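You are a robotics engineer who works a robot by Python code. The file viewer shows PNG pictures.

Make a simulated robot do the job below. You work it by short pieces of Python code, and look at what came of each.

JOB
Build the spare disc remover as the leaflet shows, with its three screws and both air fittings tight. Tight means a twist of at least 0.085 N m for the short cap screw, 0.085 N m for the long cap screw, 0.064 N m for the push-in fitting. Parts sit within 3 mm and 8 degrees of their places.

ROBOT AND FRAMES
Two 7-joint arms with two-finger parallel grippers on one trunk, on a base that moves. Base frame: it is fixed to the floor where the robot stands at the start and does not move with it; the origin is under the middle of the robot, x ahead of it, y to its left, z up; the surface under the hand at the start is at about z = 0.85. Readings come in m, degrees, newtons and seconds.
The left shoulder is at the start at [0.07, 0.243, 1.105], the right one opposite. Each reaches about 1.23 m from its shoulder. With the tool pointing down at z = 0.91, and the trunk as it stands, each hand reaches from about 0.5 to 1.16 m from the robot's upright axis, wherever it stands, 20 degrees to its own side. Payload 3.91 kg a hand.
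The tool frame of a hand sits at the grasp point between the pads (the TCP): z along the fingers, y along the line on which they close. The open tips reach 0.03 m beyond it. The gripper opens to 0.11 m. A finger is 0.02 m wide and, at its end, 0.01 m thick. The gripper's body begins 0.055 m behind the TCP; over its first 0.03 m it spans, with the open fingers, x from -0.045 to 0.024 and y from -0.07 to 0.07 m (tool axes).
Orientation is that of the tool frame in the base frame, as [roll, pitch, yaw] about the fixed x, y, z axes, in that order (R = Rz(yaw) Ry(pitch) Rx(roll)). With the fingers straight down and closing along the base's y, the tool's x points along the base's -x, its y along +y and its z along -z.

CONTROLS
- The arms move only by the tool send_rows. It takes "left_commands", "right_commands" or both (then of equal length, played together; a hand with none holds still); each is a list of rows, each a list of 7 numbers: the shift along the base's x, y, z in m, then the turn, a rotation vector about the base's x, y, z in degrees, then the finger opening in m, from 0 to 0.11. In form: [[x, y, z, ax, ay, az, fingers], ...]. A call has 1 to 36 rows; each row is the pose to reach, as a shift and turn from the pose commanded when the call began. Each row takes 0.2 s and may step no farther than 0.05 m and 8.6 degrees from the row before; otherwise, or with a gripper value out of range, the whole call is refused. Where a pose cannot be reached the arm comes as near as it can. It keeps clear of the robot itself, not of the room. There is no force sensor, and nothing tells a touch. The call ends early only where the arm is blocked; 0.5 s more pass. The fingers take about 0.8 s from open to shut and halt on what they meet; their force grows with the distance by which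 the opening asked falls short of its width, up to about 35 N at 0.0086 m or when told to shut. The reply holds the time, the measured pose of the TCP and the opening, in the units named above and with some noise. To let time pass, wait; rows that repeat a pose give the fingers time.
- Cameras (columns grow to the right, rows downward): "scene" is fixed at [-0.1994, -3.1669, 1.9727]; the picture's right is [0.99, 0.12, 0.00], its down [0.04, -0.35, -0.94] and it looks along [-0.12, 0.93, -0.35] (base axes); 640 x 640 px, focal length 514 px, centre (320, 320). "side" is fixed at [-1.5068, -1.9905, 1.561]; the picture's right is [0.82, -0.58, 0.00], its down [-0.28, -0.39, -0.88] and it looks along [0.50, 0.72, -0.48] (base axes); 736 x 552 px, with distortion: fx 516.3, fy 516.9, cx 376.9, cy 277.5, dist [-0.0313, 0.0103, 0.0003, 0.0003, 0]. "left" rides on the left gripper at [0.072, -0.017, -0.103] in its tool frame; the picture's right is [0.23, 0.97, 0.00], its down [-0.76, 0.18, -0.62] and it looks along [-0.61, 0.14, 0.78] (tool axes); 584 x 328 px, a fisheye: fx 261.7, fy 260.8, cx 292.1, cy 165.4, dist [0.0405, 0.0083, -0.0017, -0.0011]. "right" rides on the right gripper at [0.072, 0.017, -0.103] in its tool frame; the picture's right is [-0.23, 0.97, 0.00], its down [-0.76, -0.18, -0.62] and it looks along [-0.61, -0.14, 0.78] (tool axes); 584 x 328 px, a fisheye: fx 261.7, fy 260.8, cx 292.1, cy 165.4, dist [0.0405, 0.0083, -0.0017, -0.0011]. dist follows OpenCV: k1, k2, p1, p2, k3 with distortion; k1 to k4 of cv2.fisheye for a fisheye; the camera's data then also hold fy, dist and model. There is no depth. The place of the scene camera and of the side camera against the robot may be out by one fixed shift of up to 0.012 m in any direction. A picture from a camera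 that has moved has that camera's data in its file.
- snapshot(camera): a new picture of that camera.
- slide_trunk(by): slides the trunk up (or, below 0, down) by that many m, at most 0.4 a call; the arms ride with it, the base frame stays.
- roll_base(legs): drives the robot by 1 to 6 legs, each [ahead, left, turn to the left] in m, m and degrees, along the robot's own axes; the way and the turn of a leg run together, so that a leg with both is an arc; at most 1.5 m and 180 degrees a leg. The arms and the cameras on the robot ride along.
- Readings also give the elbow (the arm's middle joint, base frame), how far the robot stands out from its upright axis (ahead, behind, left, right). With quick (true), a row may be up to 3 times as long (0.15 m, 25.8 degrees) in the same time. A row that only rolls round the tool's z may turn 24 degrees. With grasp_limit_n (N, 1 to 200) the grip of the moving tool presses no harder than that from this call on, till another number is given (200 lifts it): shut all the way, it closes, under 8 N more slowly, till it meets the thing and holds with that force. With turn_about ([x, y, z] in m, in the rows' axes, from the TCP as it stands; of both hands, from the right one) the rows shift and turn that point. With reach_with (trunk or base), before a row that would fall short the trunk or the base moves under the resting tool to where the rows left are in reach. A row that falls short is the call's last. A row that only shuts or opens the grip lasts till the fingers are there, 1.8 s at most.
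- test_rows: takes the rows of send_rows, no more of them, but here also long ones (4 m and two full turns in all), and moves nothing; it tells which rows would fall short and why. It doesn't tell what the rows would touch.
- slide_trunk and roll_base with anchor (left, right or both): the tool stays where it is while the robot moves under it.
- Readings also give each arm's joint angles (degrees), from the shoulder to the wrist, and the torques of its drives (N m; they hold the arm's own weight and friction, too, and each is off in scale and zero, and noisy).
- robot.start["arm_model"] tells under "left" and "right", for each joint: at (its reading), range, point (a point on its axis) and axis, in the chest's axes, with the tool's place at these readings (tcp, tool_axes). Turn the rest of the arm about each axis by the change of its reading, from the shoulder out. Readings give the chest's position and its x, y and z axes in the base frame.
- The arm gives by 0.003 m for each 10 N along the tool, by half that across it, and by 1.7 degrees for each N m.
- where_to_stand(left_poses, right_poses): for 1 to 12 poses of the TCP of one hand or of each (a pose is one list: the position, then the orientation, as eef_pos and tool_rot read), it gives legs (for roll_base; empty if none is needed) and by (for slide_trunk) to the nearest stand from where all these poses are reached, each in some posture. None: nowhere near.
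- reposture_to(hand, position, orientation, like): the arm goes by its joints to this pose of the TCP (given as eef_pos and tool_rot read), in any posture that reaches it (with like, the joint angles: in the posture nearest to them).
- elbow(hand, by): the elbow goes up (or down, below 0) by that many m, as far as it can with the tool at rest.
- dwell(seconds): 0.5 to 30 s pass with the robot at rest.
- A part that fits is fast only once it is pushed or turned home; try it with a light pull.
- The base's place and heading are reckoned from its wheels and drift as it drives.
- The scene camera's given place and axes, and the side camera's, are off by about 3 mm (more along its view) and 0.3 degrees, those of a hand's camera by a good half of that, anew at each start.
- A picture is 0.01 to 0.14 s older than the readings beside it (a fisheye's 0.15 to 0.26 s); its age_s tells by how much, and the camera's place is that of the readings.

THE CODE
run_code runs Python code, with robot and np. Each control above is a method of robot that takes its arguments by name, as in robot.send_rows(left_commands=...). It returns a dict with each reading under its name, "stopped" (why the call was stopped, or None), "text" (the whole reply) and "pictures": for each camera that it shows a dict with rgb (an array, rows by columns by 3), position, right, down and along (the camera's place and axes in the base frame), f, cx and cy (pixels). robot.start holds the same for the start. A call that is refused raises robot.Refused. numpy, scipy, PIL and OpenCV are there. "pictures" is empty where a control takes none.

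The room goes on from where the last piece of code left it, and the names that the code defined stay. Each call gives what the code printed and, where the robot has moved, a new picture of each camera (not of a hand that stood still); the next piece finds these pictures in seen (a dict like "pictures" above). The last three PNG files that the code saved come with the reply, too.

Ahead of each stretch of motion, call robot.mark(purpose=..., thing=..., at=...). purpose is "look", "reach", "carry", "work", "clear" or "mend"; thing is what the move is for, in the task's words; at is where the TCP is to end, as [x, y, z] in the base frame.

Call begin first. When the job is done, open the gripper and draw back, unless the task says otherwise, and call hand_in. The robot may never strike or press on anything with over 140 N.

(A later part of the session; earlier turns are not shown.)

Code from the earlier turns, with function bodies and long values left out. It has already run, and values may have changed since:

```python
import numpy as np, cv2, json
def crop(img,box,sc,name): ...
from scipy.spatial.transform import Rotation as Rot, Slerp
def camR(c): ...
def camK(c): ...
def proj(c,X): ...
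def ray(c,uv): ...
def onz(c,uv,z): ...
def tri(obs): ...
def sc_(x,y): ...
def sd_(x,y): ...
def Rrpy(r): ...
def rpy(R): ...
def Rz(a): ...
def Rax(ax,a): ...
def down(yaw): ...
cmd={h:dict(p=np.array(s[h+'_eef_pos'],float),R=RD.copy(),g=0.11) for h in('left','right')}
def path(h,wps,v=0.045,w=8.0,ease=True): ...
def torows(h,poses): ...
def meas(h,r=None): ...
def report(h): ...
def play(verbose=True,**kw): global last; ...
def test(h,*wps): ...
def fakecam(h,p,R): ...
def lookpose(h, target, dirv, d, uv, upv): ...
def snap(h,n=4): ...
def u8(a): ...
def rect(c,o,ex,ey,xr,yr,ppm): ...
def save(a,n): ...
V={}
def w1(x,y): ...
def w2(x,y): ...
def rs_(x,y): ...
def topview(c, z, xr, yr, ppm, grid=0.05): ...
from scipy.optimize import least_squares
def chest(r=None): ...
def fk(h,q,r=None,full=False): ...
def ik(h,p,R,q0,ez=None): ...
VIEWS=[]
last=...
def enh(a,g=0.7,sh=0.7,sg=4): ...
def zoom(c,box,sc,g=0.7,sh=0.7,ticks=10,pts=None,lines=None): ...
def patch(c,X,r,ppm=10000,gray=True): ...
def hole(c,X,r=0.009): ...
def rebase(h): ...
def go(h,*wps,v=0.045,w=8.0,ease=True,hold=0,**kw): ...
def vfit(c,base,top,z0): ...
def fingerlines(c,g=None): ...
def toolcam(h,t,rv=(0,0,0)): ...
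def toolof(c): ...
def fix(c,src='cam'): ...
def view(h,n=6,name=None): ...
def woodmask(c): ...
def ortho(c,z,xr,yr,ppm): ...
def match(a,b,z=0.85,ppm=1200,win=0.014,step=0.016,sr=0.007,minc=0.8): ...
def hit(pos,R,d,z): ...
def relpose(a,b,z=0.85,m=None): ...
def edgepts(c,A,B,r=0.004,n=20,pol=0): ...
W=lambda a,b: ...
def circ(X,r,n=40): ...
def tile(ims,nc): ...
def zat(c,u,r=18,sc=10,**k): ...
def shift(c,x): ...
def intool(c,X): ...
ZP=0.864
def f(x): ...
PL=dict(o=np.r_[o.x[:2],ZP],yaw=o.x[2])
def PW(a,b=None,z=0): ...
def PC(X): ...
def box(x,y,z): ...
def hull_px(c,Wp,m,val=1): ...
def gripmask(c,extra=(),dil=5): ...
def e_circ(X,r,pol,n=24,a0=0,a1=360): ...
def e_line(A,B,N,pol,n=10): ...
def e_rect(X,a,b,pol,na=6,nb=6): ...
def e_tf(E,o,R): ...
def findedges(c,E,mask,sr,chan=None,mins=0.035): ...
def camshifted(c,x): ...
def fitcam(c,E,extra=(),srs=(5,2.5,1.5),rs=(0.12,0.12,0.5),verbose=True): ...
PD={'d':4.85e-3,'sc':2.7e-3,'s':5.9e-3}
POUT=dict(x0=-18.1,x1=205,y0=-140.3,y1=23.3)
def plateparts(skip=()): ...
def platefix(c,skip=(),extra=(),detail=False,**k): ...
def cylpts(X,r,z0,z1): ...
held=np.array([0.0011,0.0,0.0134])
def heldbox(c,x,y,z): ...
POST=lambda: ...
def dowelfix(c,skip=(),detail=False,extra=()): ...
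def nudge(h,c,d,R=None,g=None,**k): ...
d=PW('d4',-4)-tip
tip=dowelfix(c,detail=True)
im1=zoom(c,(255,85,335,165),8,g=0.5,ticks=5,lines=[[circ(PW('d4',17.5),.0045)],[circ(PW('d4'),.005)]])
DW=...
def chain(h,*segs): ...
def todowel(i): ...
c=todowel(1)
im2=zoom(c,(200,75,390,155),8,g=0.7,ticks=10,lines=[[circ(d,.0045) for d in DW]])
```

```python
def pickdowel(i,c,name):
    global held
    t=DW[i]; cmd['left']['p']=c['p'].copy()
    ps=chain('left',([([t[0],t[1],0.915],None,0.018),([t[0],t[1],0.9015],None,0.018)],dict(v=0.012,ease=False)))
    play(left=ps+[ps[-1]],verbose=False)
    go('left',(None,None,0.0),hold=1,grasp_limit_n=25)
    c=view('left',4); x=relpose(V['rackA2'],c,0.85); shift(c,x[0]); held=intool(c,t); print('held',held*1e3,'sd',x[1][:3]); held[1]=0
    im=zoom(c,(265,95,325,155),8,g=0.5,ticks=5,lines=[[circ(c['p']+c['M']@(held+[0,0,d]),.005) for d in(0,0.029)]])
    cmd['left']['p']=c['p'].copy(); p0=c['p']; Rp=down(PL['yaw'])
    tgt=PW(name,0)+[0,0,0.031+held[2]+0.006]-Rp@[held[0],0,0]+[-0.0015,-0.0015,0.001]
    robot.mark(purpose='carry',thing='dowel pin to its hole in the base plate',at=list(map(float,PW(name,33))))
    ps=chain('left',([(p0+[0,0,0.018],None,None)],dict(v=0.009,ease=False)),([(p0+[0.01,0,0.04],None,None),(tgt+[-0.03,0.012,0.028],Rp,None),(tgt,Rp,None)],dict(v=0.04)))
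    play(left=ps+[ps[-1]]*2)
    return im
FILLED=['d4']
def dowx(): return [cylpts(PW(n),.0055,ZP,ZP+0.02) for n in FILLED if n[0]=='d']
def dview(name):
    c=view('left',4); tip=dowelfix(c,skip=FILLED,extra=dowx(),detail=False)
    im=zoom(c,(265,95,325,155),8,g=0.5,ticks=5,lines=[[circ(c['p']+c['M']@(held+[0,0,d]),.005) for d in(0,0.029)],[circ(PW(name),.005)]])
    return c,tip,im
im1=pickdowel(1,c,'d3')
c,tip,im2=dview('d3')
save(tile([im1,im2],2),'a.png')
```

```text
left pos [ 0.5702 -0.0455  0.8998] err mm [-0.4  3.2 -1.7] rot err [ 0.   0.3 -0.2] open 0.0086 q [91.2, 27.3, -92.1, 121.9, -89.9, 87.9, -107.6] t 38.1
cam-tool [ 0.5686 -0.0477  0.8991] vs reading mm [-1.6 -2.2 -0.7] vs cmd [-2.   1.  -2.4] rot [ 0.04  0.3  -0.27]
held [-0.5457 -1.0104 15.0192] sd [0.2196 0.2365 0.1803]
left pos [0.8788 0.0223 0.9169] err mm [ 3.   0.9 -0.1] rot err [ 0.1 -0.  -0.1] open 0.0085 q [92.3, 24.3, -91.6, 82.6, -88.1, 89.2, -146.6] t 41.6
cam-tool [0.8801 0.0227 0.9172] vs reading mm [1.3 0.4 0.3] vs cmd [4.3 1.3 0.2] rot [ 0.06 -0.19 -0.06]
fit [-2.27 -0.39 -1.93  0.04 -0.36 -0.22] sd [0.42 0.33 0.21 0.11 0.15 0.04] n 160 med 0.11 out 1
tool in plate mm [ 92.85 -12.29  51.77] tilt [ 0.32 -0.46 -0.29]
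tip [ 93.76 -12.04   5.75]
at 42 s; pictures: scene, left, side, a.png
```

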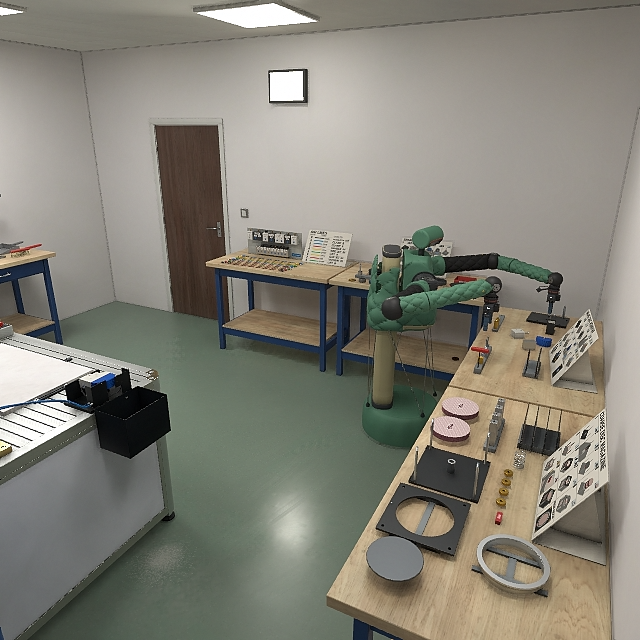

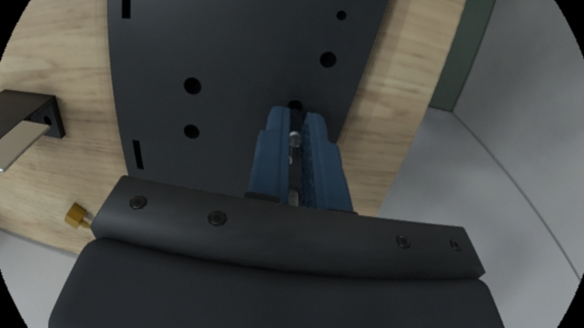

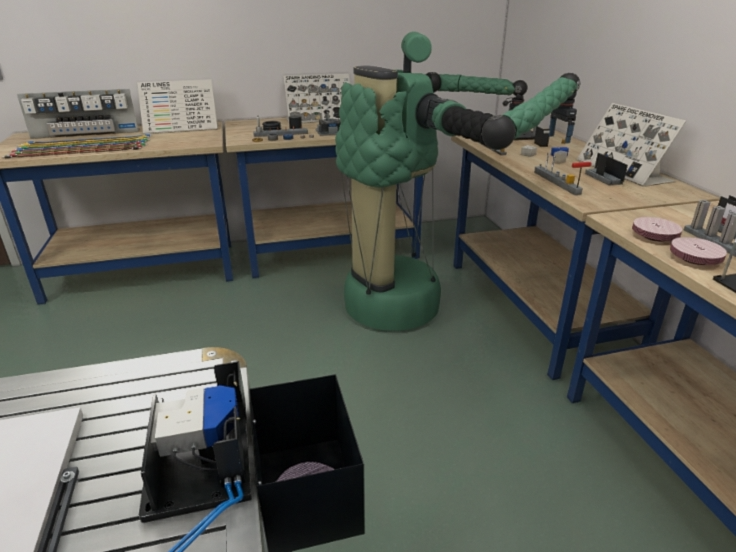

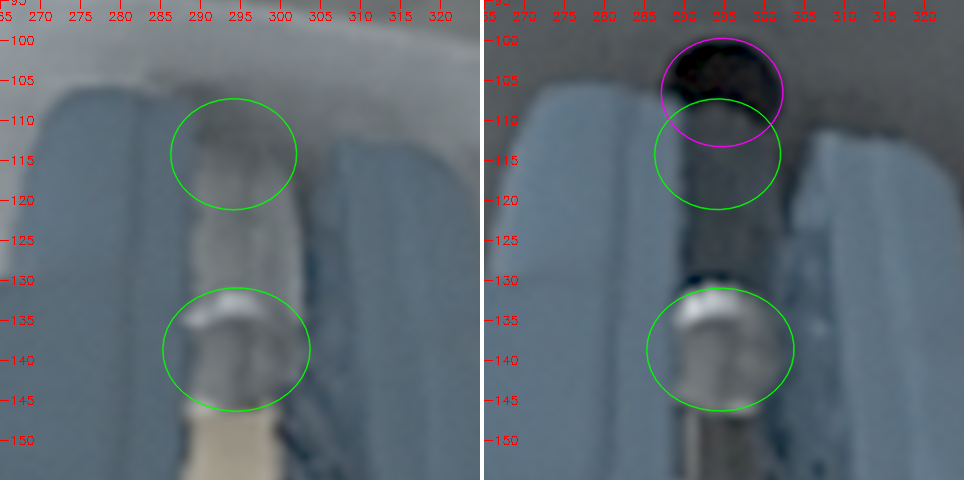

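```python
BX=-0.0006
def insertdowel(name,c,tip,depth=0.0155):
    aim=PW(name,0)+Rz(PL['yaw'])@[BX,0,0]
    d=aim-tip; cmd['left']['p']=c['p'].copy(); p=c['p']+d
    ps=chain('left',([(p+[0,0,0.0025],None,None)],dict(v=0.004,ease=False)),([(p+[0,0,-0.0045],None,None)],dict(v=0.0024,ease=False)))
    play(left=ps+[ps[-1]]*2,verbose=False)
    c,tip,im=dview(name); z=PC(tip)[2]
    if z>-2.2: print('not in'); return c,tip,[im],False
    robot.mark(purpose='work',thing='push the dowel pin home',at=list(map(float,PW(name,33))))
    go('left',(cmd['left']['p']+[0,0,-(depth+z*1e-3)],None,None),v=0.003,ease=False,hold=2)
    c,tip,im2=dview(name); print(last['left_joint torques'])
    return c,tip,[im,im2],True
c,tip,ims,ok=insertdowel('d3',c,tip)
save(tile(ims,2),'a.png')
```

```text
cam-tool [0.8742 0.0219 0.9091] vs reading mm [ 0.7  0.2 -0.5] vs cmd [-2.1 -1.2  3.6] rot [-0.07 -0.13 -0.02]
fit [-0.62  0.93 -1.73  0.08 -0.38 -0.21] sd [0.37 0.3  0.18 0.1  0.14 0.04] n 157 med 0.1 out 0
tool in plate mm [ 88.75 -13.49  43.83] tilt [ 0.22 -0.46 -0.23]
tip [ 89.66 -13.31  -2.18]
not in
at 43 s; pictures: scene, left, side, a.png
```

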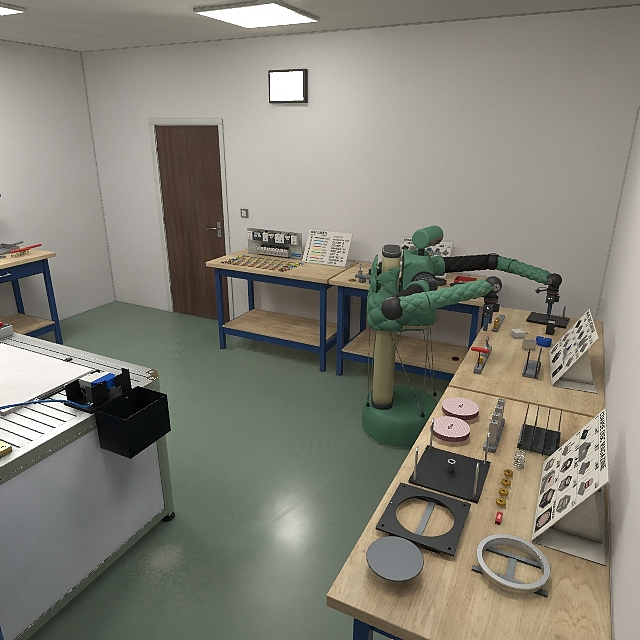

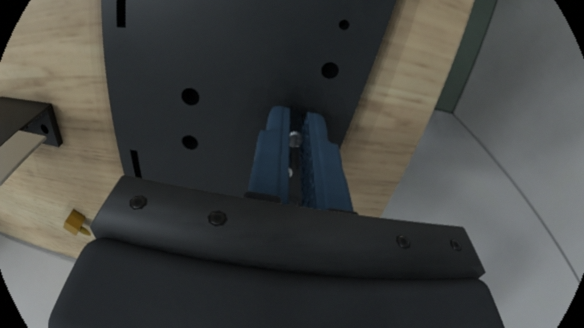

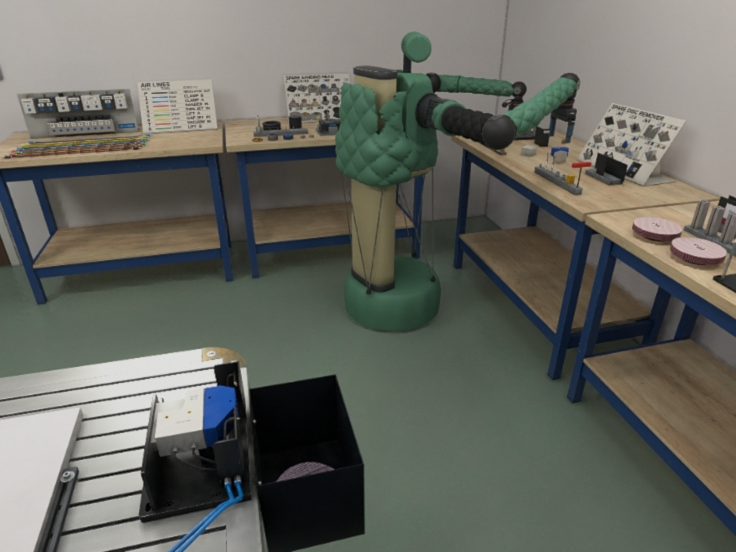

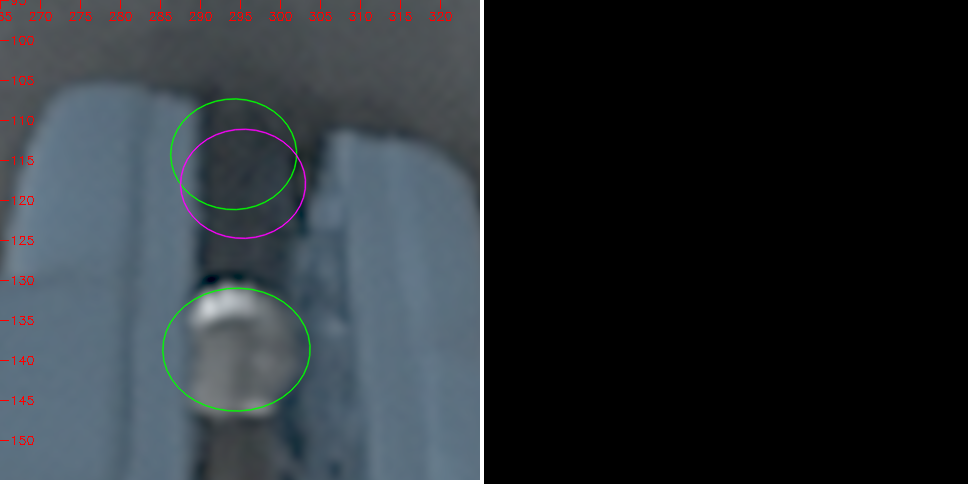

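```python
go('left',(cmd['left']['p']+Rz(PL['yaw'])@[0.0017,0.0013,0],None,None),(cmd['left']['p']+Rz(PL['yaw'])@[0.0017,0.0013,-0.0015],None,None),v=0.002,ease=False,hold=2)
c,tip,im=dview('d3'); save(im,'a.png'); print(last['left_joint torques'])
```

```text
left pos [0.8776 0.0231 0.9062] err mm [-0.8 -0.4  2.2] rot err [-0.   0.  -0.1] open 0.0085 q [91.7, 24.5, -91.9, 83.1, -88.6, 88.6, -146.4] t 44.1
cam-tool [0.8767 0.023  0.9059] vs reading mm [-0.9 -0.1 -0.3] vs cmd [-1.7 -0.5  1.9] rot [ 0.   -0.07 -0.12]
fit [-0.35  0.74 -2.42  0.02 -0.29 -0.14] sd [0.36 0.3  0.19 0.1  0.14 0.04] n 155 med 0.11 out 0
tool in plate mm [ 90.73 -11.57  39.85] tilt [ 0.18 -0.32 -0.26]
tip [ 91.54 -11.44  -6.17]
[38.12, 0.35, 20.75, -1.37, 0.74, 0.05, -0.01]
at 44 s; pictures: scene, left, side, a.png
```

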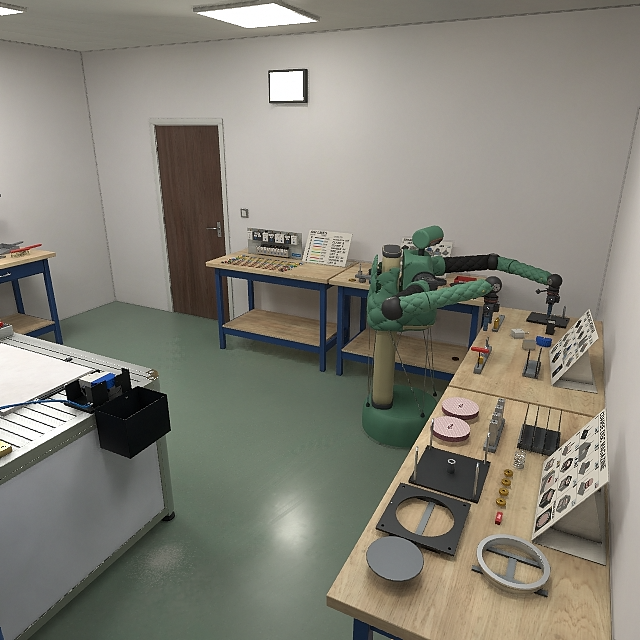

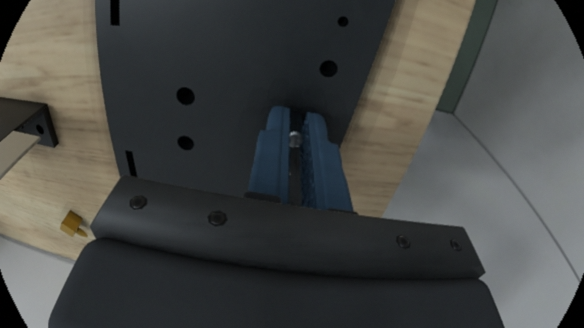

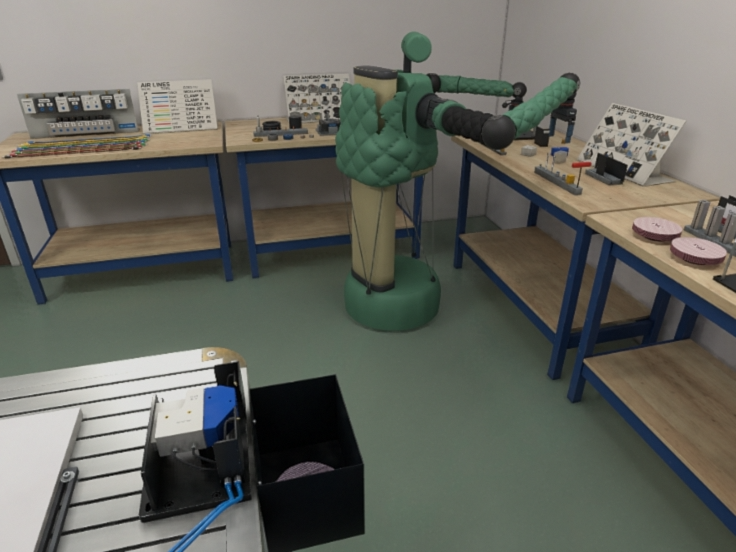

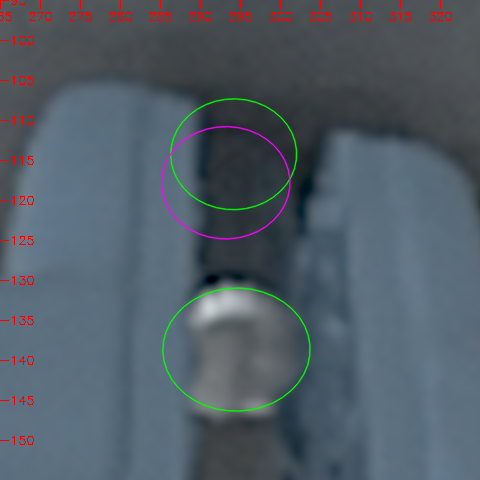

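```python
robot.mark(purpose='work',thing='push the dowel pin home',at=list(map(float,PW('d3',33))))
go('left',(cmd['left']['p']+[0,0,-0.0105],None,None),v=0.003,ease=False,hold=2)
c,tip,im=dview('d3'); save(im,'a.png'); print(last['left_joint torques'])
```

```text
left pos [0.8769 0.0221 0.8975] err mm [-1.5 -1.4  4. ] rot err [-0.  -0.3 -0.1] open 0.0085 q [91.2, 24.6, -92.1, 83.3, -89.2, 88.0, -146.2] t 45.4
cam-tool [0.8769 0.0225 0.8969] vs reading mm [-0.   0.4 -0.6] vs cmd [-1.5 -1.   3.4] rot [-0.11 -0.33 -0.08]
fit [-0.84  0.91 -1.42  0.05 -0.26 -0.15] sd [0.29 0.3  0.18 0.11 0.12 0.04] n 147 med 0.1 out 0
tool in plate mm [ 90.49 -11.93  31.86] tilt [ 0.2  -0.56 -0.23]
tip [ 91.49 -11.77 -14.15]
[35.29, -1.05, 19.25, 0.07, 1.75, 0.54, 0.09]
at 45 s; pictures: scene, left, side, a.png
```

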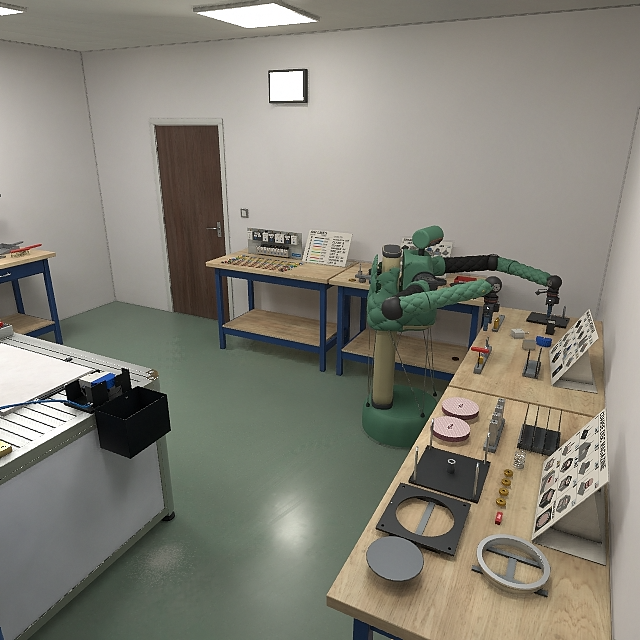

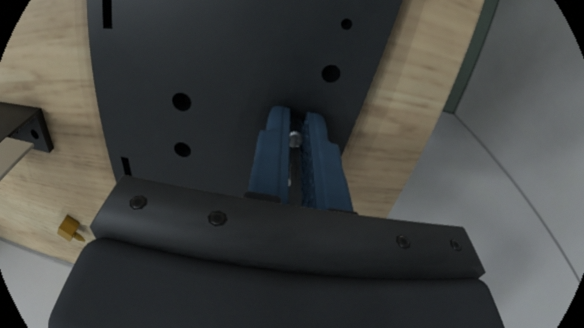

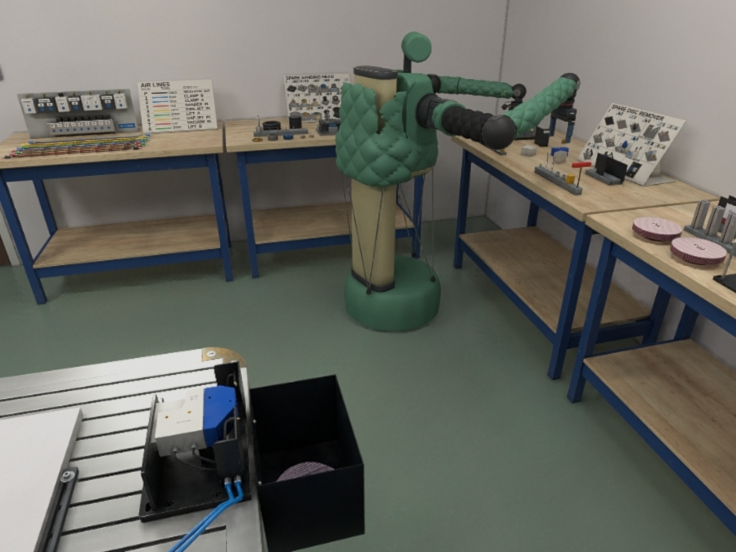

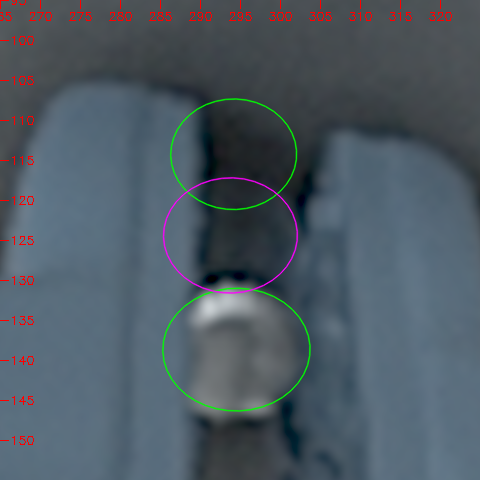

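```python
UC={'left':np.zeros(3),'right':np.zeros(3)}; LOG=[]
_play=play
def play(verbose=True,**kw):
    p0={h:cmd[h]['p'].copy() for h in('left','right')}
    r=_play(verbose,**kw)
    for h in p0: UC[h]=UC[h]+cmd[h]['p']-p0[h]
    return r
DL=0.0294
def dowelfix(c,skip=(),detail=False,extra=()):
    platefix(fix(c),skip=skip,extra=[heldbox(c,(-.006,.007),(-.005,.005),(.01,.047)),POST(),*extra],detail=detail,rs=(.3,.3,1),verbose=False)
    tip=c['p']+c['M']@(held+[0,0,DL]); LOG.append((c['h'],UC[c['h']].copy(),c['p'].copy())); print('tip',np.round(PC(tip),2),'true-raw',np.round((c['p']-UC[c['h']])*1e3,1)); return tip
def release(h,g,thing,dz=0.0):
    robot.mark(purpose='clear',thing=thing,at=list(map(float,cmd[h]['p'])))
    go(h,(cmd[h]['p']+[0,0,dz],None,g),hold=1,verbose=False)
release('left',0.02,'second dowel pin',0.002); FILLED.append('d3')
c=todowel(2)
im0=zoom(c,(265,95,325,155),8,g=0.7,ticks=5,lines=[[circ(d,.005) for d in DW]])
im1=pickdowel(2,c,'d2')
c,tip,im2=dview('d2')
save(tile([im0,im1,im2],3),'a.png')
```

```text
left pos [ 0.5485 -0.0964  0.9266] err mm [-5.4 -0.6  2.4] rot err [-0.  -0.1 -0. ] open 0.0198 q [94.7, 21.6, -90.9, 120.8, -86.3, 88.3, -102.8] t 49.7
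cam-tool [ 0.5474 -0.0965  0.9276] vs reading mm [-1.1 -0.1  1. ] vs cmd [-6.5 -0.7  3.4] rot [ 0.06 -0.16 -0.04]
(array([ 2.7088, -1.3585, -0.8781,  0.0208, -0.0743,  0.0902]), array([0.3118, 0.276 , 0.1812, 0.0444, 0.0942, 0.0287]), 33, np.float64(0.733857475584305))
[ 0.5503 -0.0977  0.9268] dowel in tool [-2.5396  2.9743 42.6239]
left pos [ 0.5539 -0.0943  0.9007] err mm [ 0.   1.5 -0.8] rot err [-0.   0.2  0. ] open 0.0089 q [92.9, 21.8, -92.4, 120.3, -88.5, 87.4, -103.5] t 51.6
cam-tool [ 0.5541 -0.0929  0.9011] vs reading mm [0.2 1.4 0.4] vs cmd [ 0.2  2.9 -0.4] rot [0.07 0.16 0.12]
held [ 1.5622 -0.8226 15.939 ] sd [0.4831 0.4662 0.2667]
left pos [0.8473 0.0495 0.9171] err mm [-2.8  3.  -0.8] rot err [ 0.1  0.  -0.2] open 0.0088 q [93.1, 28.5, -91.5, 89.0, -87.5, 89.9, -144.5] t 55.0
cam-tool [0.8465 0.0488 0.9178] vs reading mm [-0.8 -0.7  0.7] vs cmd [-3.6  2.3 -0.1] rot [ 0.14  0.03 -0.17]
tool in plate mm [52.9  -0.29 51.69] tilt [ 0.35  0.04 -0.26]
tip [51.31 -0.    6.35] true-raw [873.7  25.  892.5]
at 55 s; pictures: scene, left, side, a.png
```

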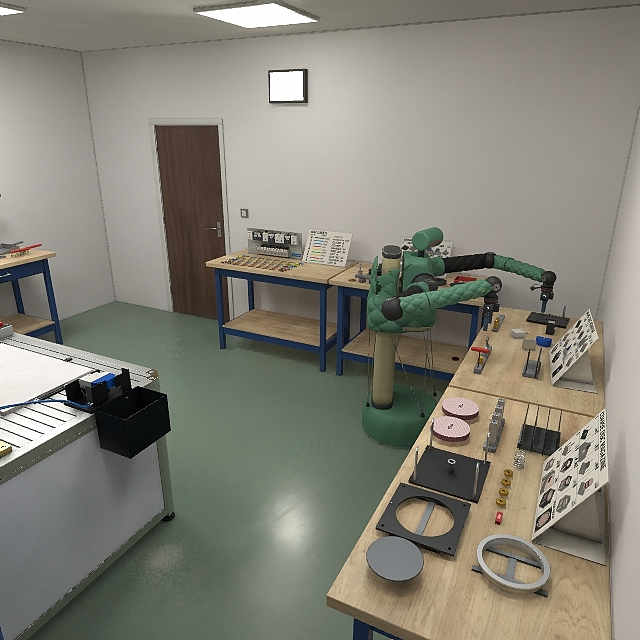

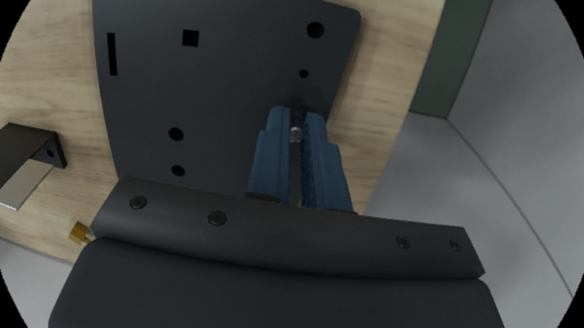

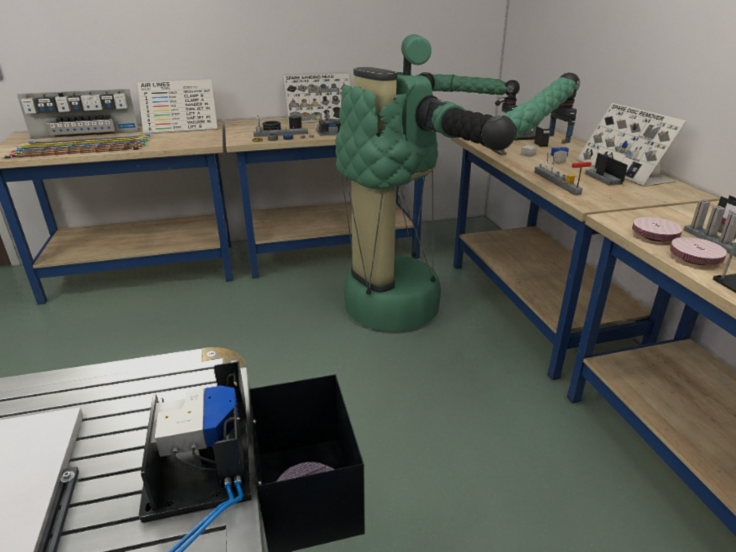

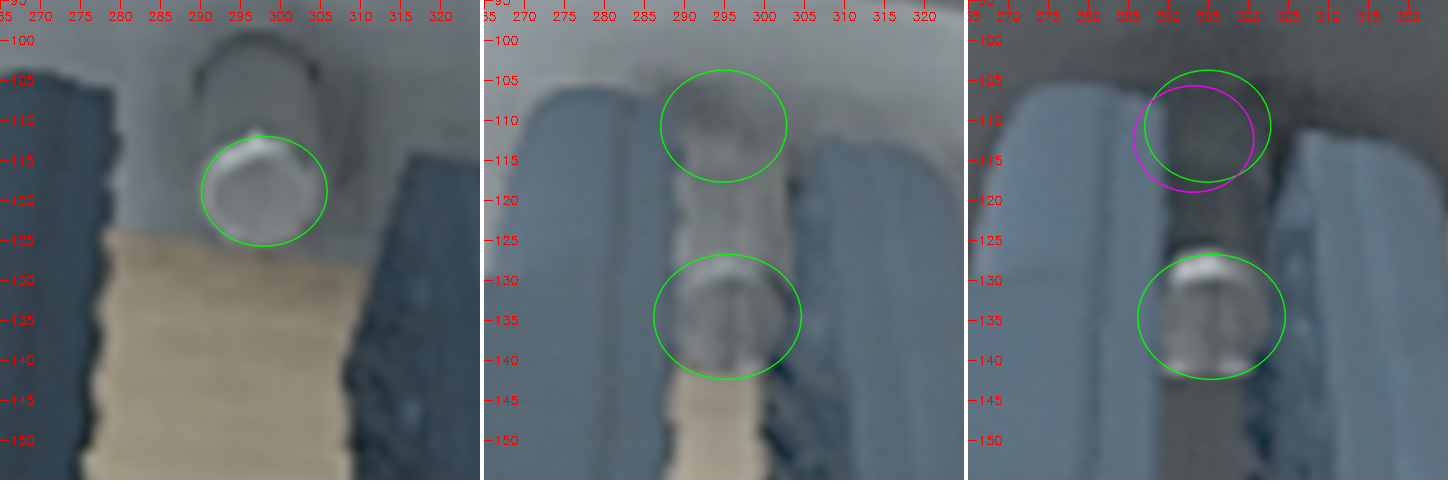

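```python
def lineup(name,c,tip,z=0.002):
    aim=PW(name,0)+Rz(PL['yaw'])@[BX,0,z]
    cmd['left']['p']=c['p'].copy(); go('left',(c['p']+aim-tip,None,None),v=0.004,ease=False,hold=2,verbose=False)
    return dview(name)
def insertdowel(name,c,tip):
    aim=PW(name,0)+Rz(PL['yaw'])@[BX,0,0]
    d=aim-tip; cmd['left']['p']=c['p'].copy(); p=c['p']+d
    ps=chain('left',([(p+[0,0,0.0008],None,None)],dict(v=0.004,ease=False)),([(p+[0,0,-0.0045],None,None)],dict(v=0.0027,ease=False)))
    play(left=ps+[ps[-1]]*2,verbose=False)
    c,tip,im=dview(name); z=PC(tip)[2]
    if z>-2.0: print('not in'); return c,tip,[im],False
    robot.mark(purpose='work',thing='push the dowel pin home',at=list(map(float,PW(name,33))))
    go('left',(cmd['left']['p']+[0,0,-0.0105],None,None),v=0.0035,ease=False,hold=2)
    c,tip,im2=dview(name); print(last['left_joint torques'])
    return c,tip,[im,im2],True
c,tip,im=lineup('d2',c,tip); ims=[im]
if np.linalg.norm((tip-PW('d2'))[:2])<0.003:
    c,tip,i2,ok=insertdowel('d2',c,tip); ims+=i2
save(tile(ims,3),'a.png')
```

```text
cam-tool [0.8525 0.0467 0.9133] vs reading mm [ 0.6  1.6 -1. ] vs cmd [ 1.6 -1.3  2. ] rot [ 0.18 -0.04 -0.15]
tool in plate mm [58.07 -2.13 47.96] tilt [ 0.38  0.01 -0.3 ]
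tip [56.5  -1.82  2.62] true-raw [873.9  22.9 893.1]
cam-tool [0.8527 0.0479 0.9073] vs reading mm [ 1.2  0.5 -0.1] vs cmd [ 1.8 -0.1  2.5] rot [ 0.08  0.19 -0.23]
tool in plate mm [57.74  0.32 41.75] tilt [ 0.26  0.13 -0.31]
tip [56.07  0.53 -3.58] true-raw [874.8  23.1 894.1]
left pos [0.8519 0.0477 0.8978] err mm [ 1.  -0.3  3.5] rot err [ 0.3  0.2 -0.1] open 0.0088 q [92.0, 28.0, -92.0, 88.0, -88.3, 89.0, -145.0] t 58.1
cam-tool [0.8518 0.0472 0.9001] vs reading mm [-0.1 -0.5  2.3] vs cmd [ 0.9 -0.8  5.8] rot [ 0.21  0.16 -0.19]
tool in plate mm [57.81  0.22 33.5 ] tilt [ 0.17  0.22 -0.31]
tip [ 56.08   0.37 -11.83] true-raw [874.9  23.  896.3]
[33.76, 0.19, 18.28, -3.18, 0.19, -0.54, -0.28]
at 58 s; pictures: scene, left, side, a.png
```

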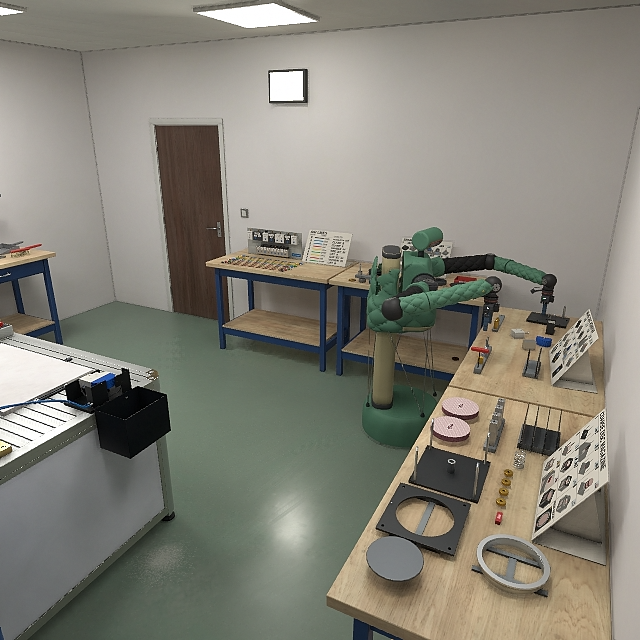

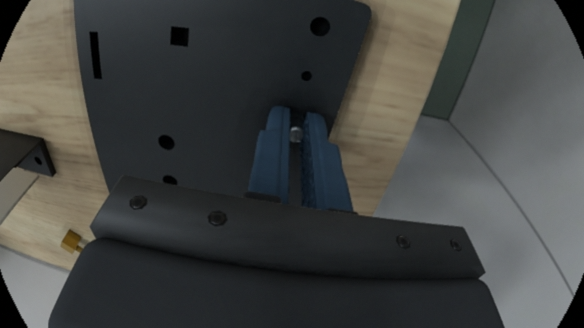

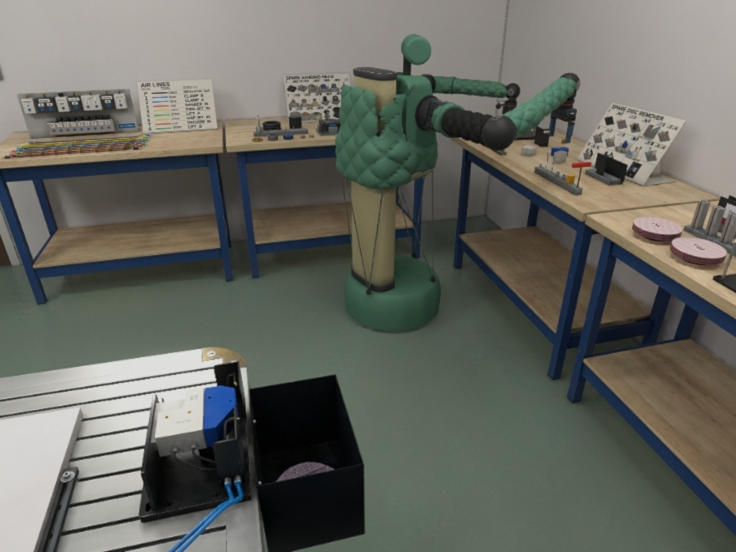

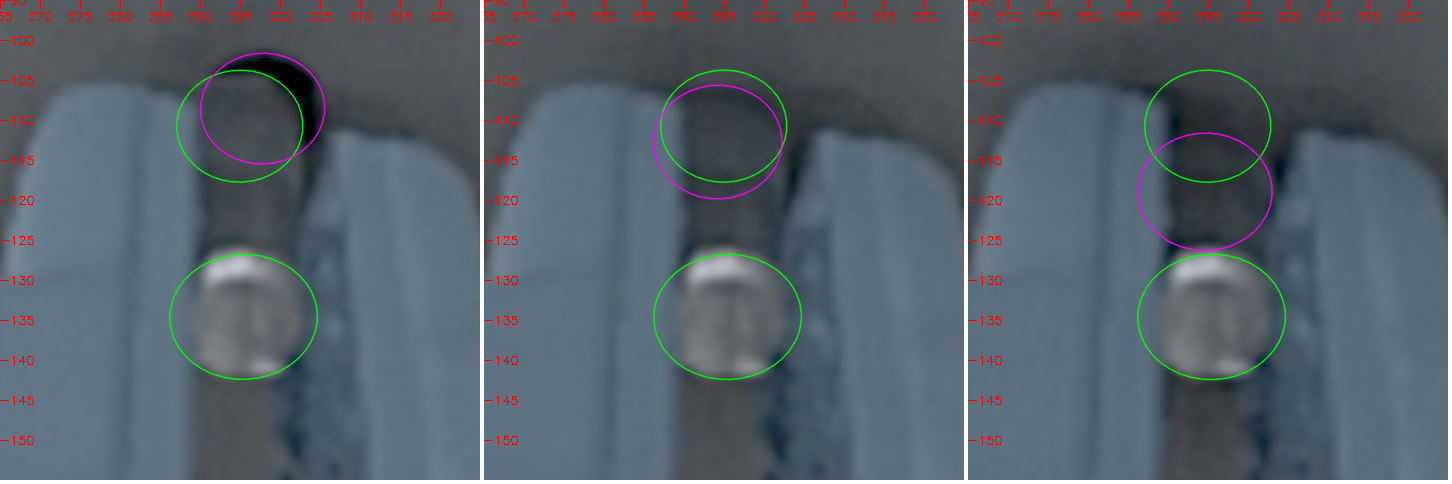

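```python
def reg(c,refs,z=0.85,verbose=True,rs=0.3):
    Ms=[]
    for a in refs:
        m=match(a,c,z)
        if m is not None: Ms.append((hit(a['position'],camR(a),m[0],z),m[1],m[2]))
    if not Ms: print('no match'); return None
    Xa,db,W=[np.concatenate(x) for x in zip(*Ms)]
    def f(x): return np.r_[np.einsum('nij,nj->ni',W,hit(c['position']+x[:3]*1e-3,Rot.from_rotvec(np.radians(x[3:])).as_matrix()@camR(c),db,z)-Xa).ravel(),x[3:]/rs]
    o=least_squares(f,np.zeros(6),loss='soft_l1'); sd=np.sqrt(np.diag(np.linalg.inv(o.jac.T@o.jac)))
    shift(c,o.x); c['reg']=True
    if verbose: print('reg',np.round(o.x,2),'sd',np.round(sd[:3],2),'n',len(db),'rms',round(float(np.sqrt(np.mean(o.fun**2))),2),'tool',c['p'],'true-raw',np.round((c['p']-UC[c['h']])*1e3,1))
    return o.x
RA=[V['rackA2'],V['rackA3']]+[v for v in VIEWS if v['h']=='left' and v['name'] is None and v['p'][0]<0.6 and v['p'][2]>0.92]
print(len(RA))
OFF={'left':np.array([0.8747,0.023,0.8935])}
def useoff(h): cmd[h]['p']=UC[h]+OFF[h]
release('left',0.02,'third dowel pin',0.002); FILLED.append('d2')
useoff('left'); p0=cmd['left']['p']; t=DW[3]
robot.mark(purpose='reach',thing='fourth dowel pin',at=[float(t[0]),float(t[1]),0.9])
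ps=chain('left',([(p0+[0,0,0.024],None,None)],dict(v=0.012,ease=False)),([(p0+[-0.02,0.0,0.05],None,None),(t+[0.02,0.012,0.075],down(-22),None),(t+[0.002,0,0.04],None,0.02)],dict(v=0.04)))
play(left=ps+[ps[-1]]*2)
c=view('left',4); reg(c,RA); RA.append(c); print(intool(c,t)*1e3)
save(zoom(c,(130,60,390,160),6,g=0.7,ticks=10,lines=[[circ(d,.005) for d in DW]]),'a.png')
```

```text
4
left pos [ 0.5395 -0.1397  0.9263] err mm [0.5 3.  2.1] rot err [-0.1  0.1  0. ] open 0.0196 q [95.5, 16.6, -90.3, 118.0, -85.0, 88.5, -100.7] t 63.0
cam-tool [ 0.54   -0.1392  0.9282] vs reading mm [0.5 0.5 1.9] vs cmd [1.  3.5 4. ] rot [0.02 0.1  0.04]
reg [ 1.88 -2.12 -1.22 -0.01 -0.22 -0.07] sd [0.08 0.09 0.04] n 76 rms 0.76 tool [ 0.5422 -0.1414  0.9272] true-raw [877.9  24.3 896.5]
[ 4.4554 -3.1565 43.0351]
at 63 s; pictures: scene, left, side, a.png
```

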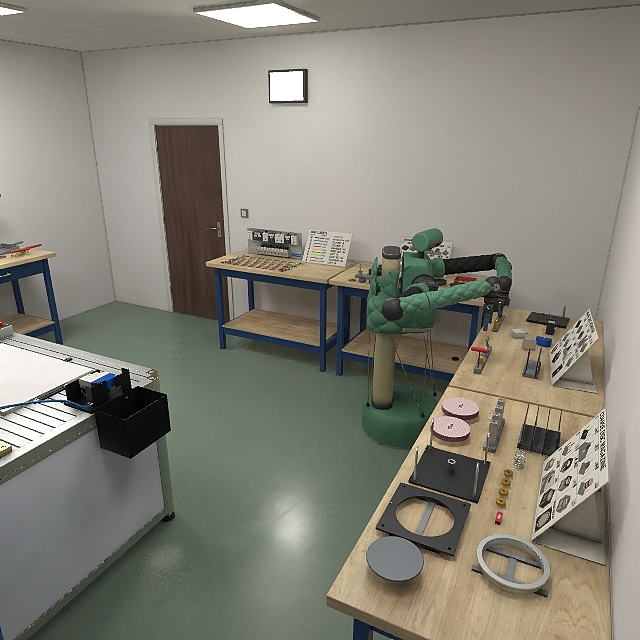

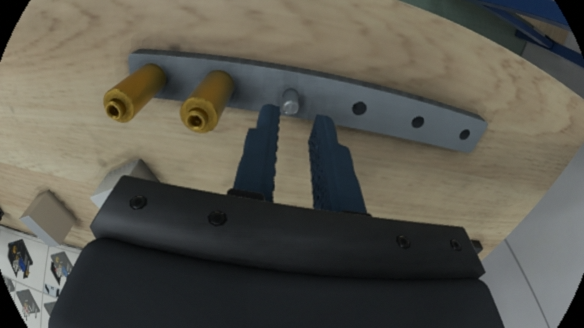

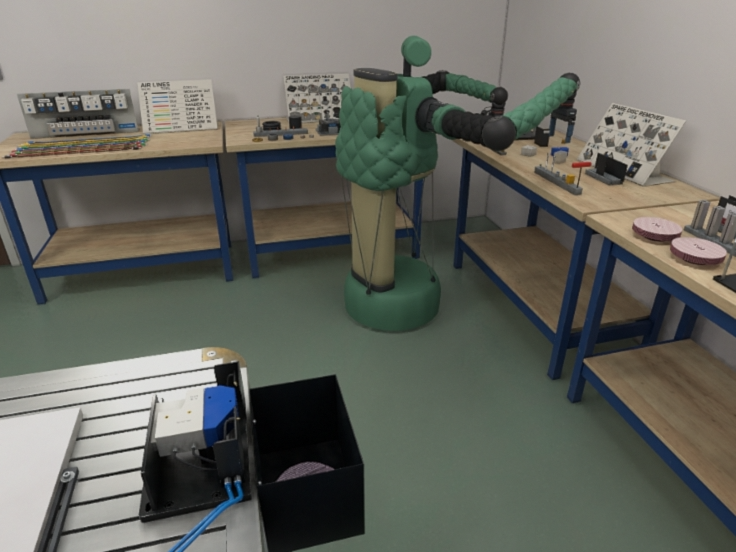

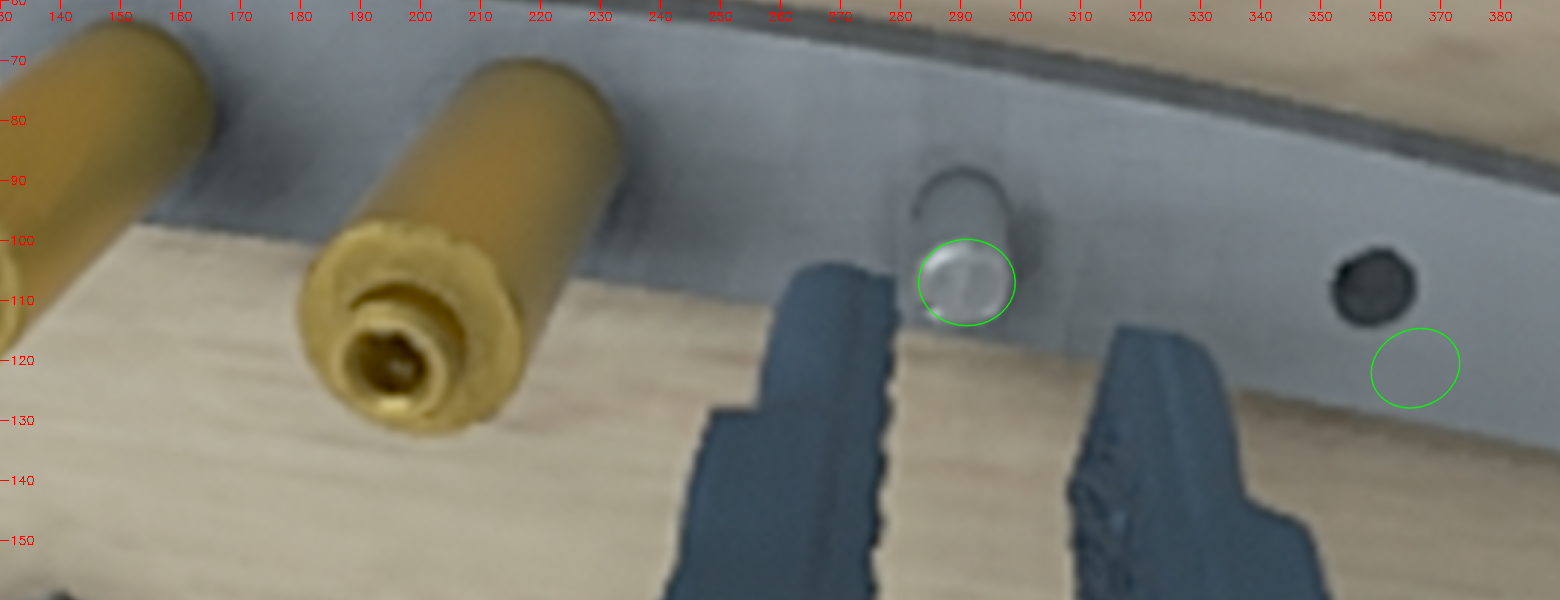

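```python
def pickdowel(i,c,name):
    global held
    t=DW[i]; cmd['left']['p']=c['p'].copy()
    ps=chain('left',([([t[0],t[1],0.915],None,0.018),([t[0],t[1],0.9015],None,0.018)],dict(v=0.012,ease=False)))
    play(left=ps+[ps[-1]],verbose=False)
    go('left',(None,None,0.0),hold=1,grasp_limit_n=25)
    c=view('left',4); reg(c,RA); held=intool(c,t); print('held',held*1e3); held[1]=0
    im=zoom(c,(265,95,325,155),8,g=0.5,ticks=5,lines=[[circ(c['p']+c['M']@(held+[0,0,d]),.005) for d in(0,0.029)]])
    useoff('left'); p0=cmd['left']['p']; Rp=down(PL['yaw'])
    tgt=PW(name,0)+[0,0,DL+held[2]+0.006]-Rp@[held[0],0,0]
    robot.mark(purpose='carry',thing='dowel pin to its hole in the base plate',at=list(map(float,PW(name,33))))
    ps=chain('left',([(p0+[0,0,0.018],None,None)],dict(v=0.009,ease=False)),([(p0+[0.01,0.005,0.045],None,None),(tgt+[-0.03,-0.01,0.028],Rp,None),(tgt,Rp,None)],dict(v=0.04)))
    play(left=ps+[ps[-1]]*2)
    return im
im1=pickdowel(3,c,'d1')
c,tip,im2=dview('d1')
c,tip,im3=lineup('d1',c,tip)
save(tile([im1,im2,im3],3),'a.png')
```

```text
left pos [ 0.5365 -0.1451  0.9   ] err mm [-0.5 -2.4 -1.5] rot err [ 0.1 -0.2  0. ] open 0.0088 q [94.0, 16.1, -91.9, 118.5, -87.6, 87.4, -99.7] t 65.2
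cam-tool [ 0.5357 -0.1438  0.8999] vs reading mm [-0.8  1.3 -0.1] vs cmd [-1.3 -1.1 -1.6] rot [ 0.09 -0.31  0.02]
reg [ 1.49  0.12 -0.94 -0.11 -0.13 -0.05] sd [0.08 0.09 0.03] n 62 rms 0.77 tool [ 0.5374 -0.144   0.8991] true-raw [878.3  23.  894.2]
held [ 0.97    0.9917 14.9339]
left pos [0.8037 0.0722 0.9194] err mm [3.5 0.5 5.1] rot err [-0.1  0.   0.4] open 0.0088 q [93.7, 33.1, -90.9, 96.9, -86.9, 90.5, -140.8] t 68.6
cam-tool [0.8037 0.0723 0.919 ] vs reading mm [-0.   0.1 -0.4] vs cmd [3.5 0.6 4.7] rot [-0.09  0.15  0.29]
tool in plate mm [ 3.2   2.33 53.5 ] tilt [-0.1   0.11  0.09]
tip [2.14 2.25 9.17] true-raw [877.7  24.2 896.7]
cam-tool [0.7985 0.0712 0.909 ] vs reading mm [ 0.3 -0.2 -1. ] vs cmd [-1.3 -0.8 -1.3] rot [-0.07 -0.06  0.22]
tool in plate mm [-0.58 -0.55 44.14] tilt [ 0.03 -0.1   0.13]
tip [-1.47 -0.53 -0.19] true-raw [876.5  24.  894.5]
at 70 s; pictures: scene, left, side, a.png
```

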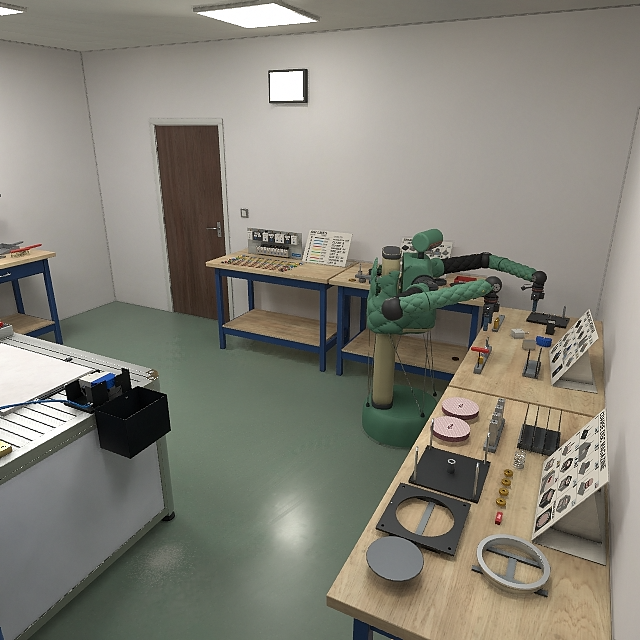

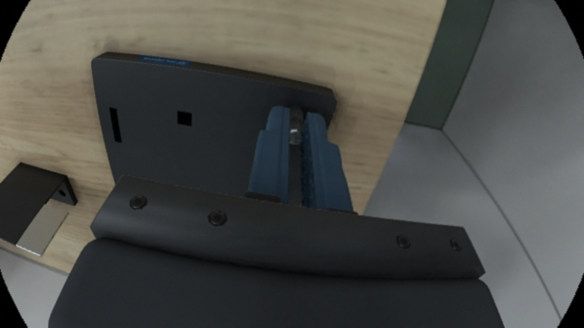

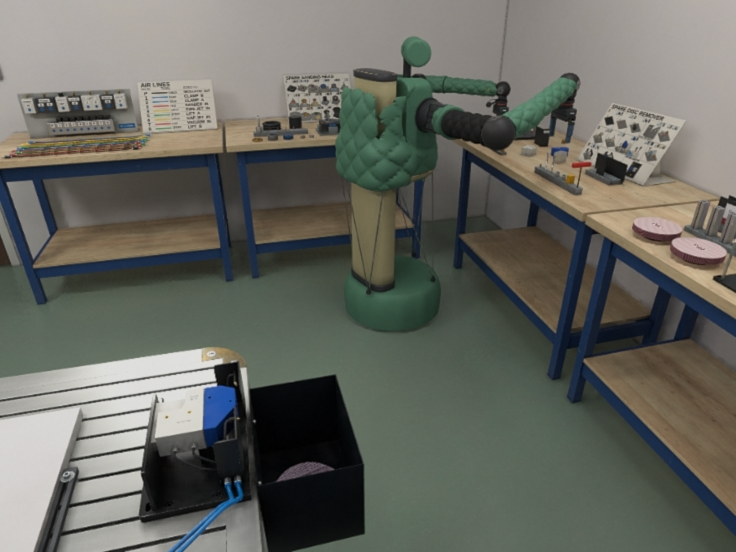

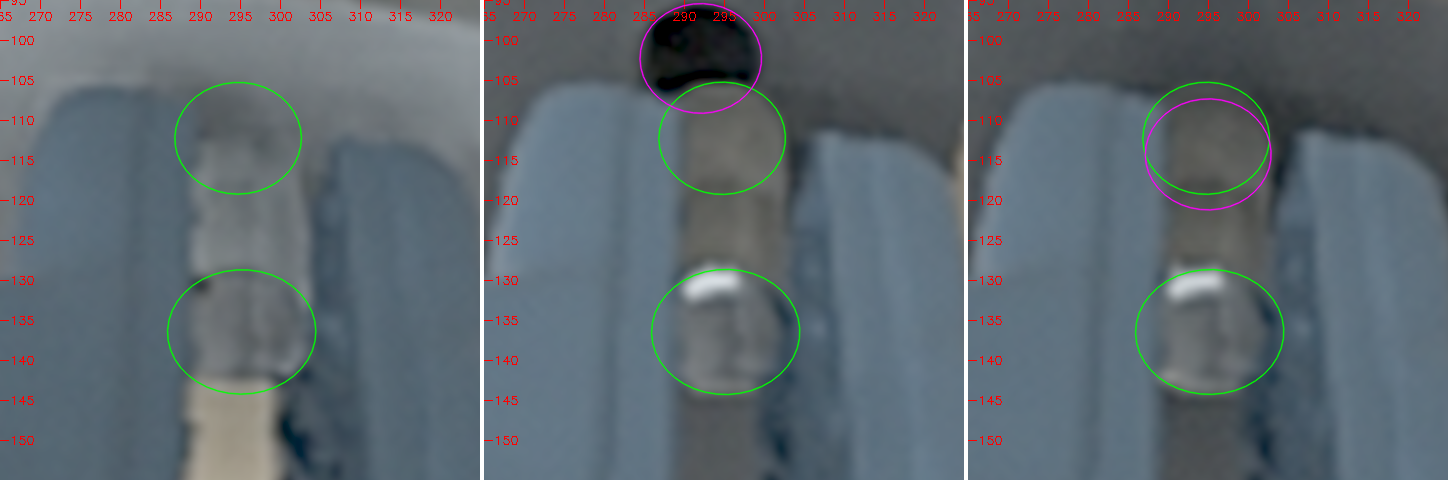

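```python
BX=-0.0003
def insertdowel(name,c,tip):
    aim=PW(name,0)+Rz(PL['yaw'])@[BX,0,0]
    d=aim-tip; cmd['left']['p']=c['p'].copy(); p=c['p']+d
    ps=chain('left',([(p+[0,0,min(0.0008,-d[2])],None,None)],dict(v=0.004,ease=False)),([(p+[0,0,-0.0045],None,None)],dict(v=0.0027,ease=False)))
    play(left=ps+[ps[-1]]*2,verbose=False)
    c,tip,im=dview(name); z=PC(tip)[2]
    if z>-2.0: print('not in'); return c,tip,[im],False
    robot.mark(purpose='work',thing='push the dowel pin home',at=list(map(float,PW(name,33))))
    go('left',(cmd['left']['p']+[0,0,-0.0105],None,None),v=0.0035,ease=False,hold=2)
    c,tip,im2=dview(name); print(last['left_joint torques'])
    return c,tip,[im,im2],True
c,tip,ims,ok=insertdowel('d1',c,tip)
print(last['chest position'],last['trunk travel left (down, up)'])
save(tile(ims,2),'a.png')
# bracket from the views so far
bv=[V['plate1b'],V['d4a'],V['d4d']]+[v for v in VIEWS if v['h']=='left' and v['name'] is None and v['p'][0]>0.75]
print([(i,np.round(PC(v['p']))) for i,v in enumerate(bv)])
save(tile([zoom(bv[1],(0,45,80,135),6,g=0.55),zoom(bv[3],(0,75,80,185),6,g=0.55),zoom(bv[7],(0,110,90,220),6,g=0.55),zoom(bv[11],(0,140,100,250),6,g=0.55)],2),'b.png')
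```

```text
cam-tool [0.7995 0.0723 0.9047] vs reading mm [ 0.3  0.1 -0.5] vs cmd [-0.3  0.4  0.9] rot [-0.04 -0.03  0.35]
tool in plate mm [ 0.63 -0.23 40.93] tilt [ 0.13 -0.2   0.19]
tip [-0.18 -0.13 -3.41] true-raw [876.5  23.8 895.6]
left pos [0.7995 0.0716 0.8978] err mm [-0.3 -0.3  4.5] rot err [ 0.  -0.1  0.3] open 0.0088 q [92.0, 33.3, -91.3, 97.5, -88.7, 89.2, -140.3] t 72.2
cam-tool [0.7999 0.0725 0.8968] vs reading mm [ 0.4  0.9 -1. ] vs cmd [0.1 0.6 3.4] rot [ 0.02 -0.2   0.25]
tool in plate mm [ 0.35 -0.31 31.34] tilt [ 0.17 -0.27  0.13]
tip [ -0.41  -0.19 -13.  ] true-raw [876.2  23.9 896.5]
[33.28, -2.35, 16.62, -0.55, 1.94, 0.09, -0.07]
[0.0067, -0.0028, 1.0785] [-0.524, 0.416]
[(0, array([ 38., -46., 136.])), (1, array([124.,  -9.,  54.])), (2, array([124., -12.,  31.])), (3, array([ 93., -12.,  52.])), (4, array([ 89., -13.,  44.])), (5, array([ 91., -12.,  40.])), (6, array([ 90., -12.,  32.])), (7, array([53., -0., 52.])), (8, array([58., -2., 48.])), (9, array([58.,  0., 42.])), (10, array([58.,  0., 34.])), (11, array([ 3.,  2., 54.])), (12, array([-1., -1., 44.])), (13, array([ 1., -0., 41.])), (14, array([ 0., -0., 31.]))]
at 72 s; pictures: scene, left, side, a.png, b.png
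```

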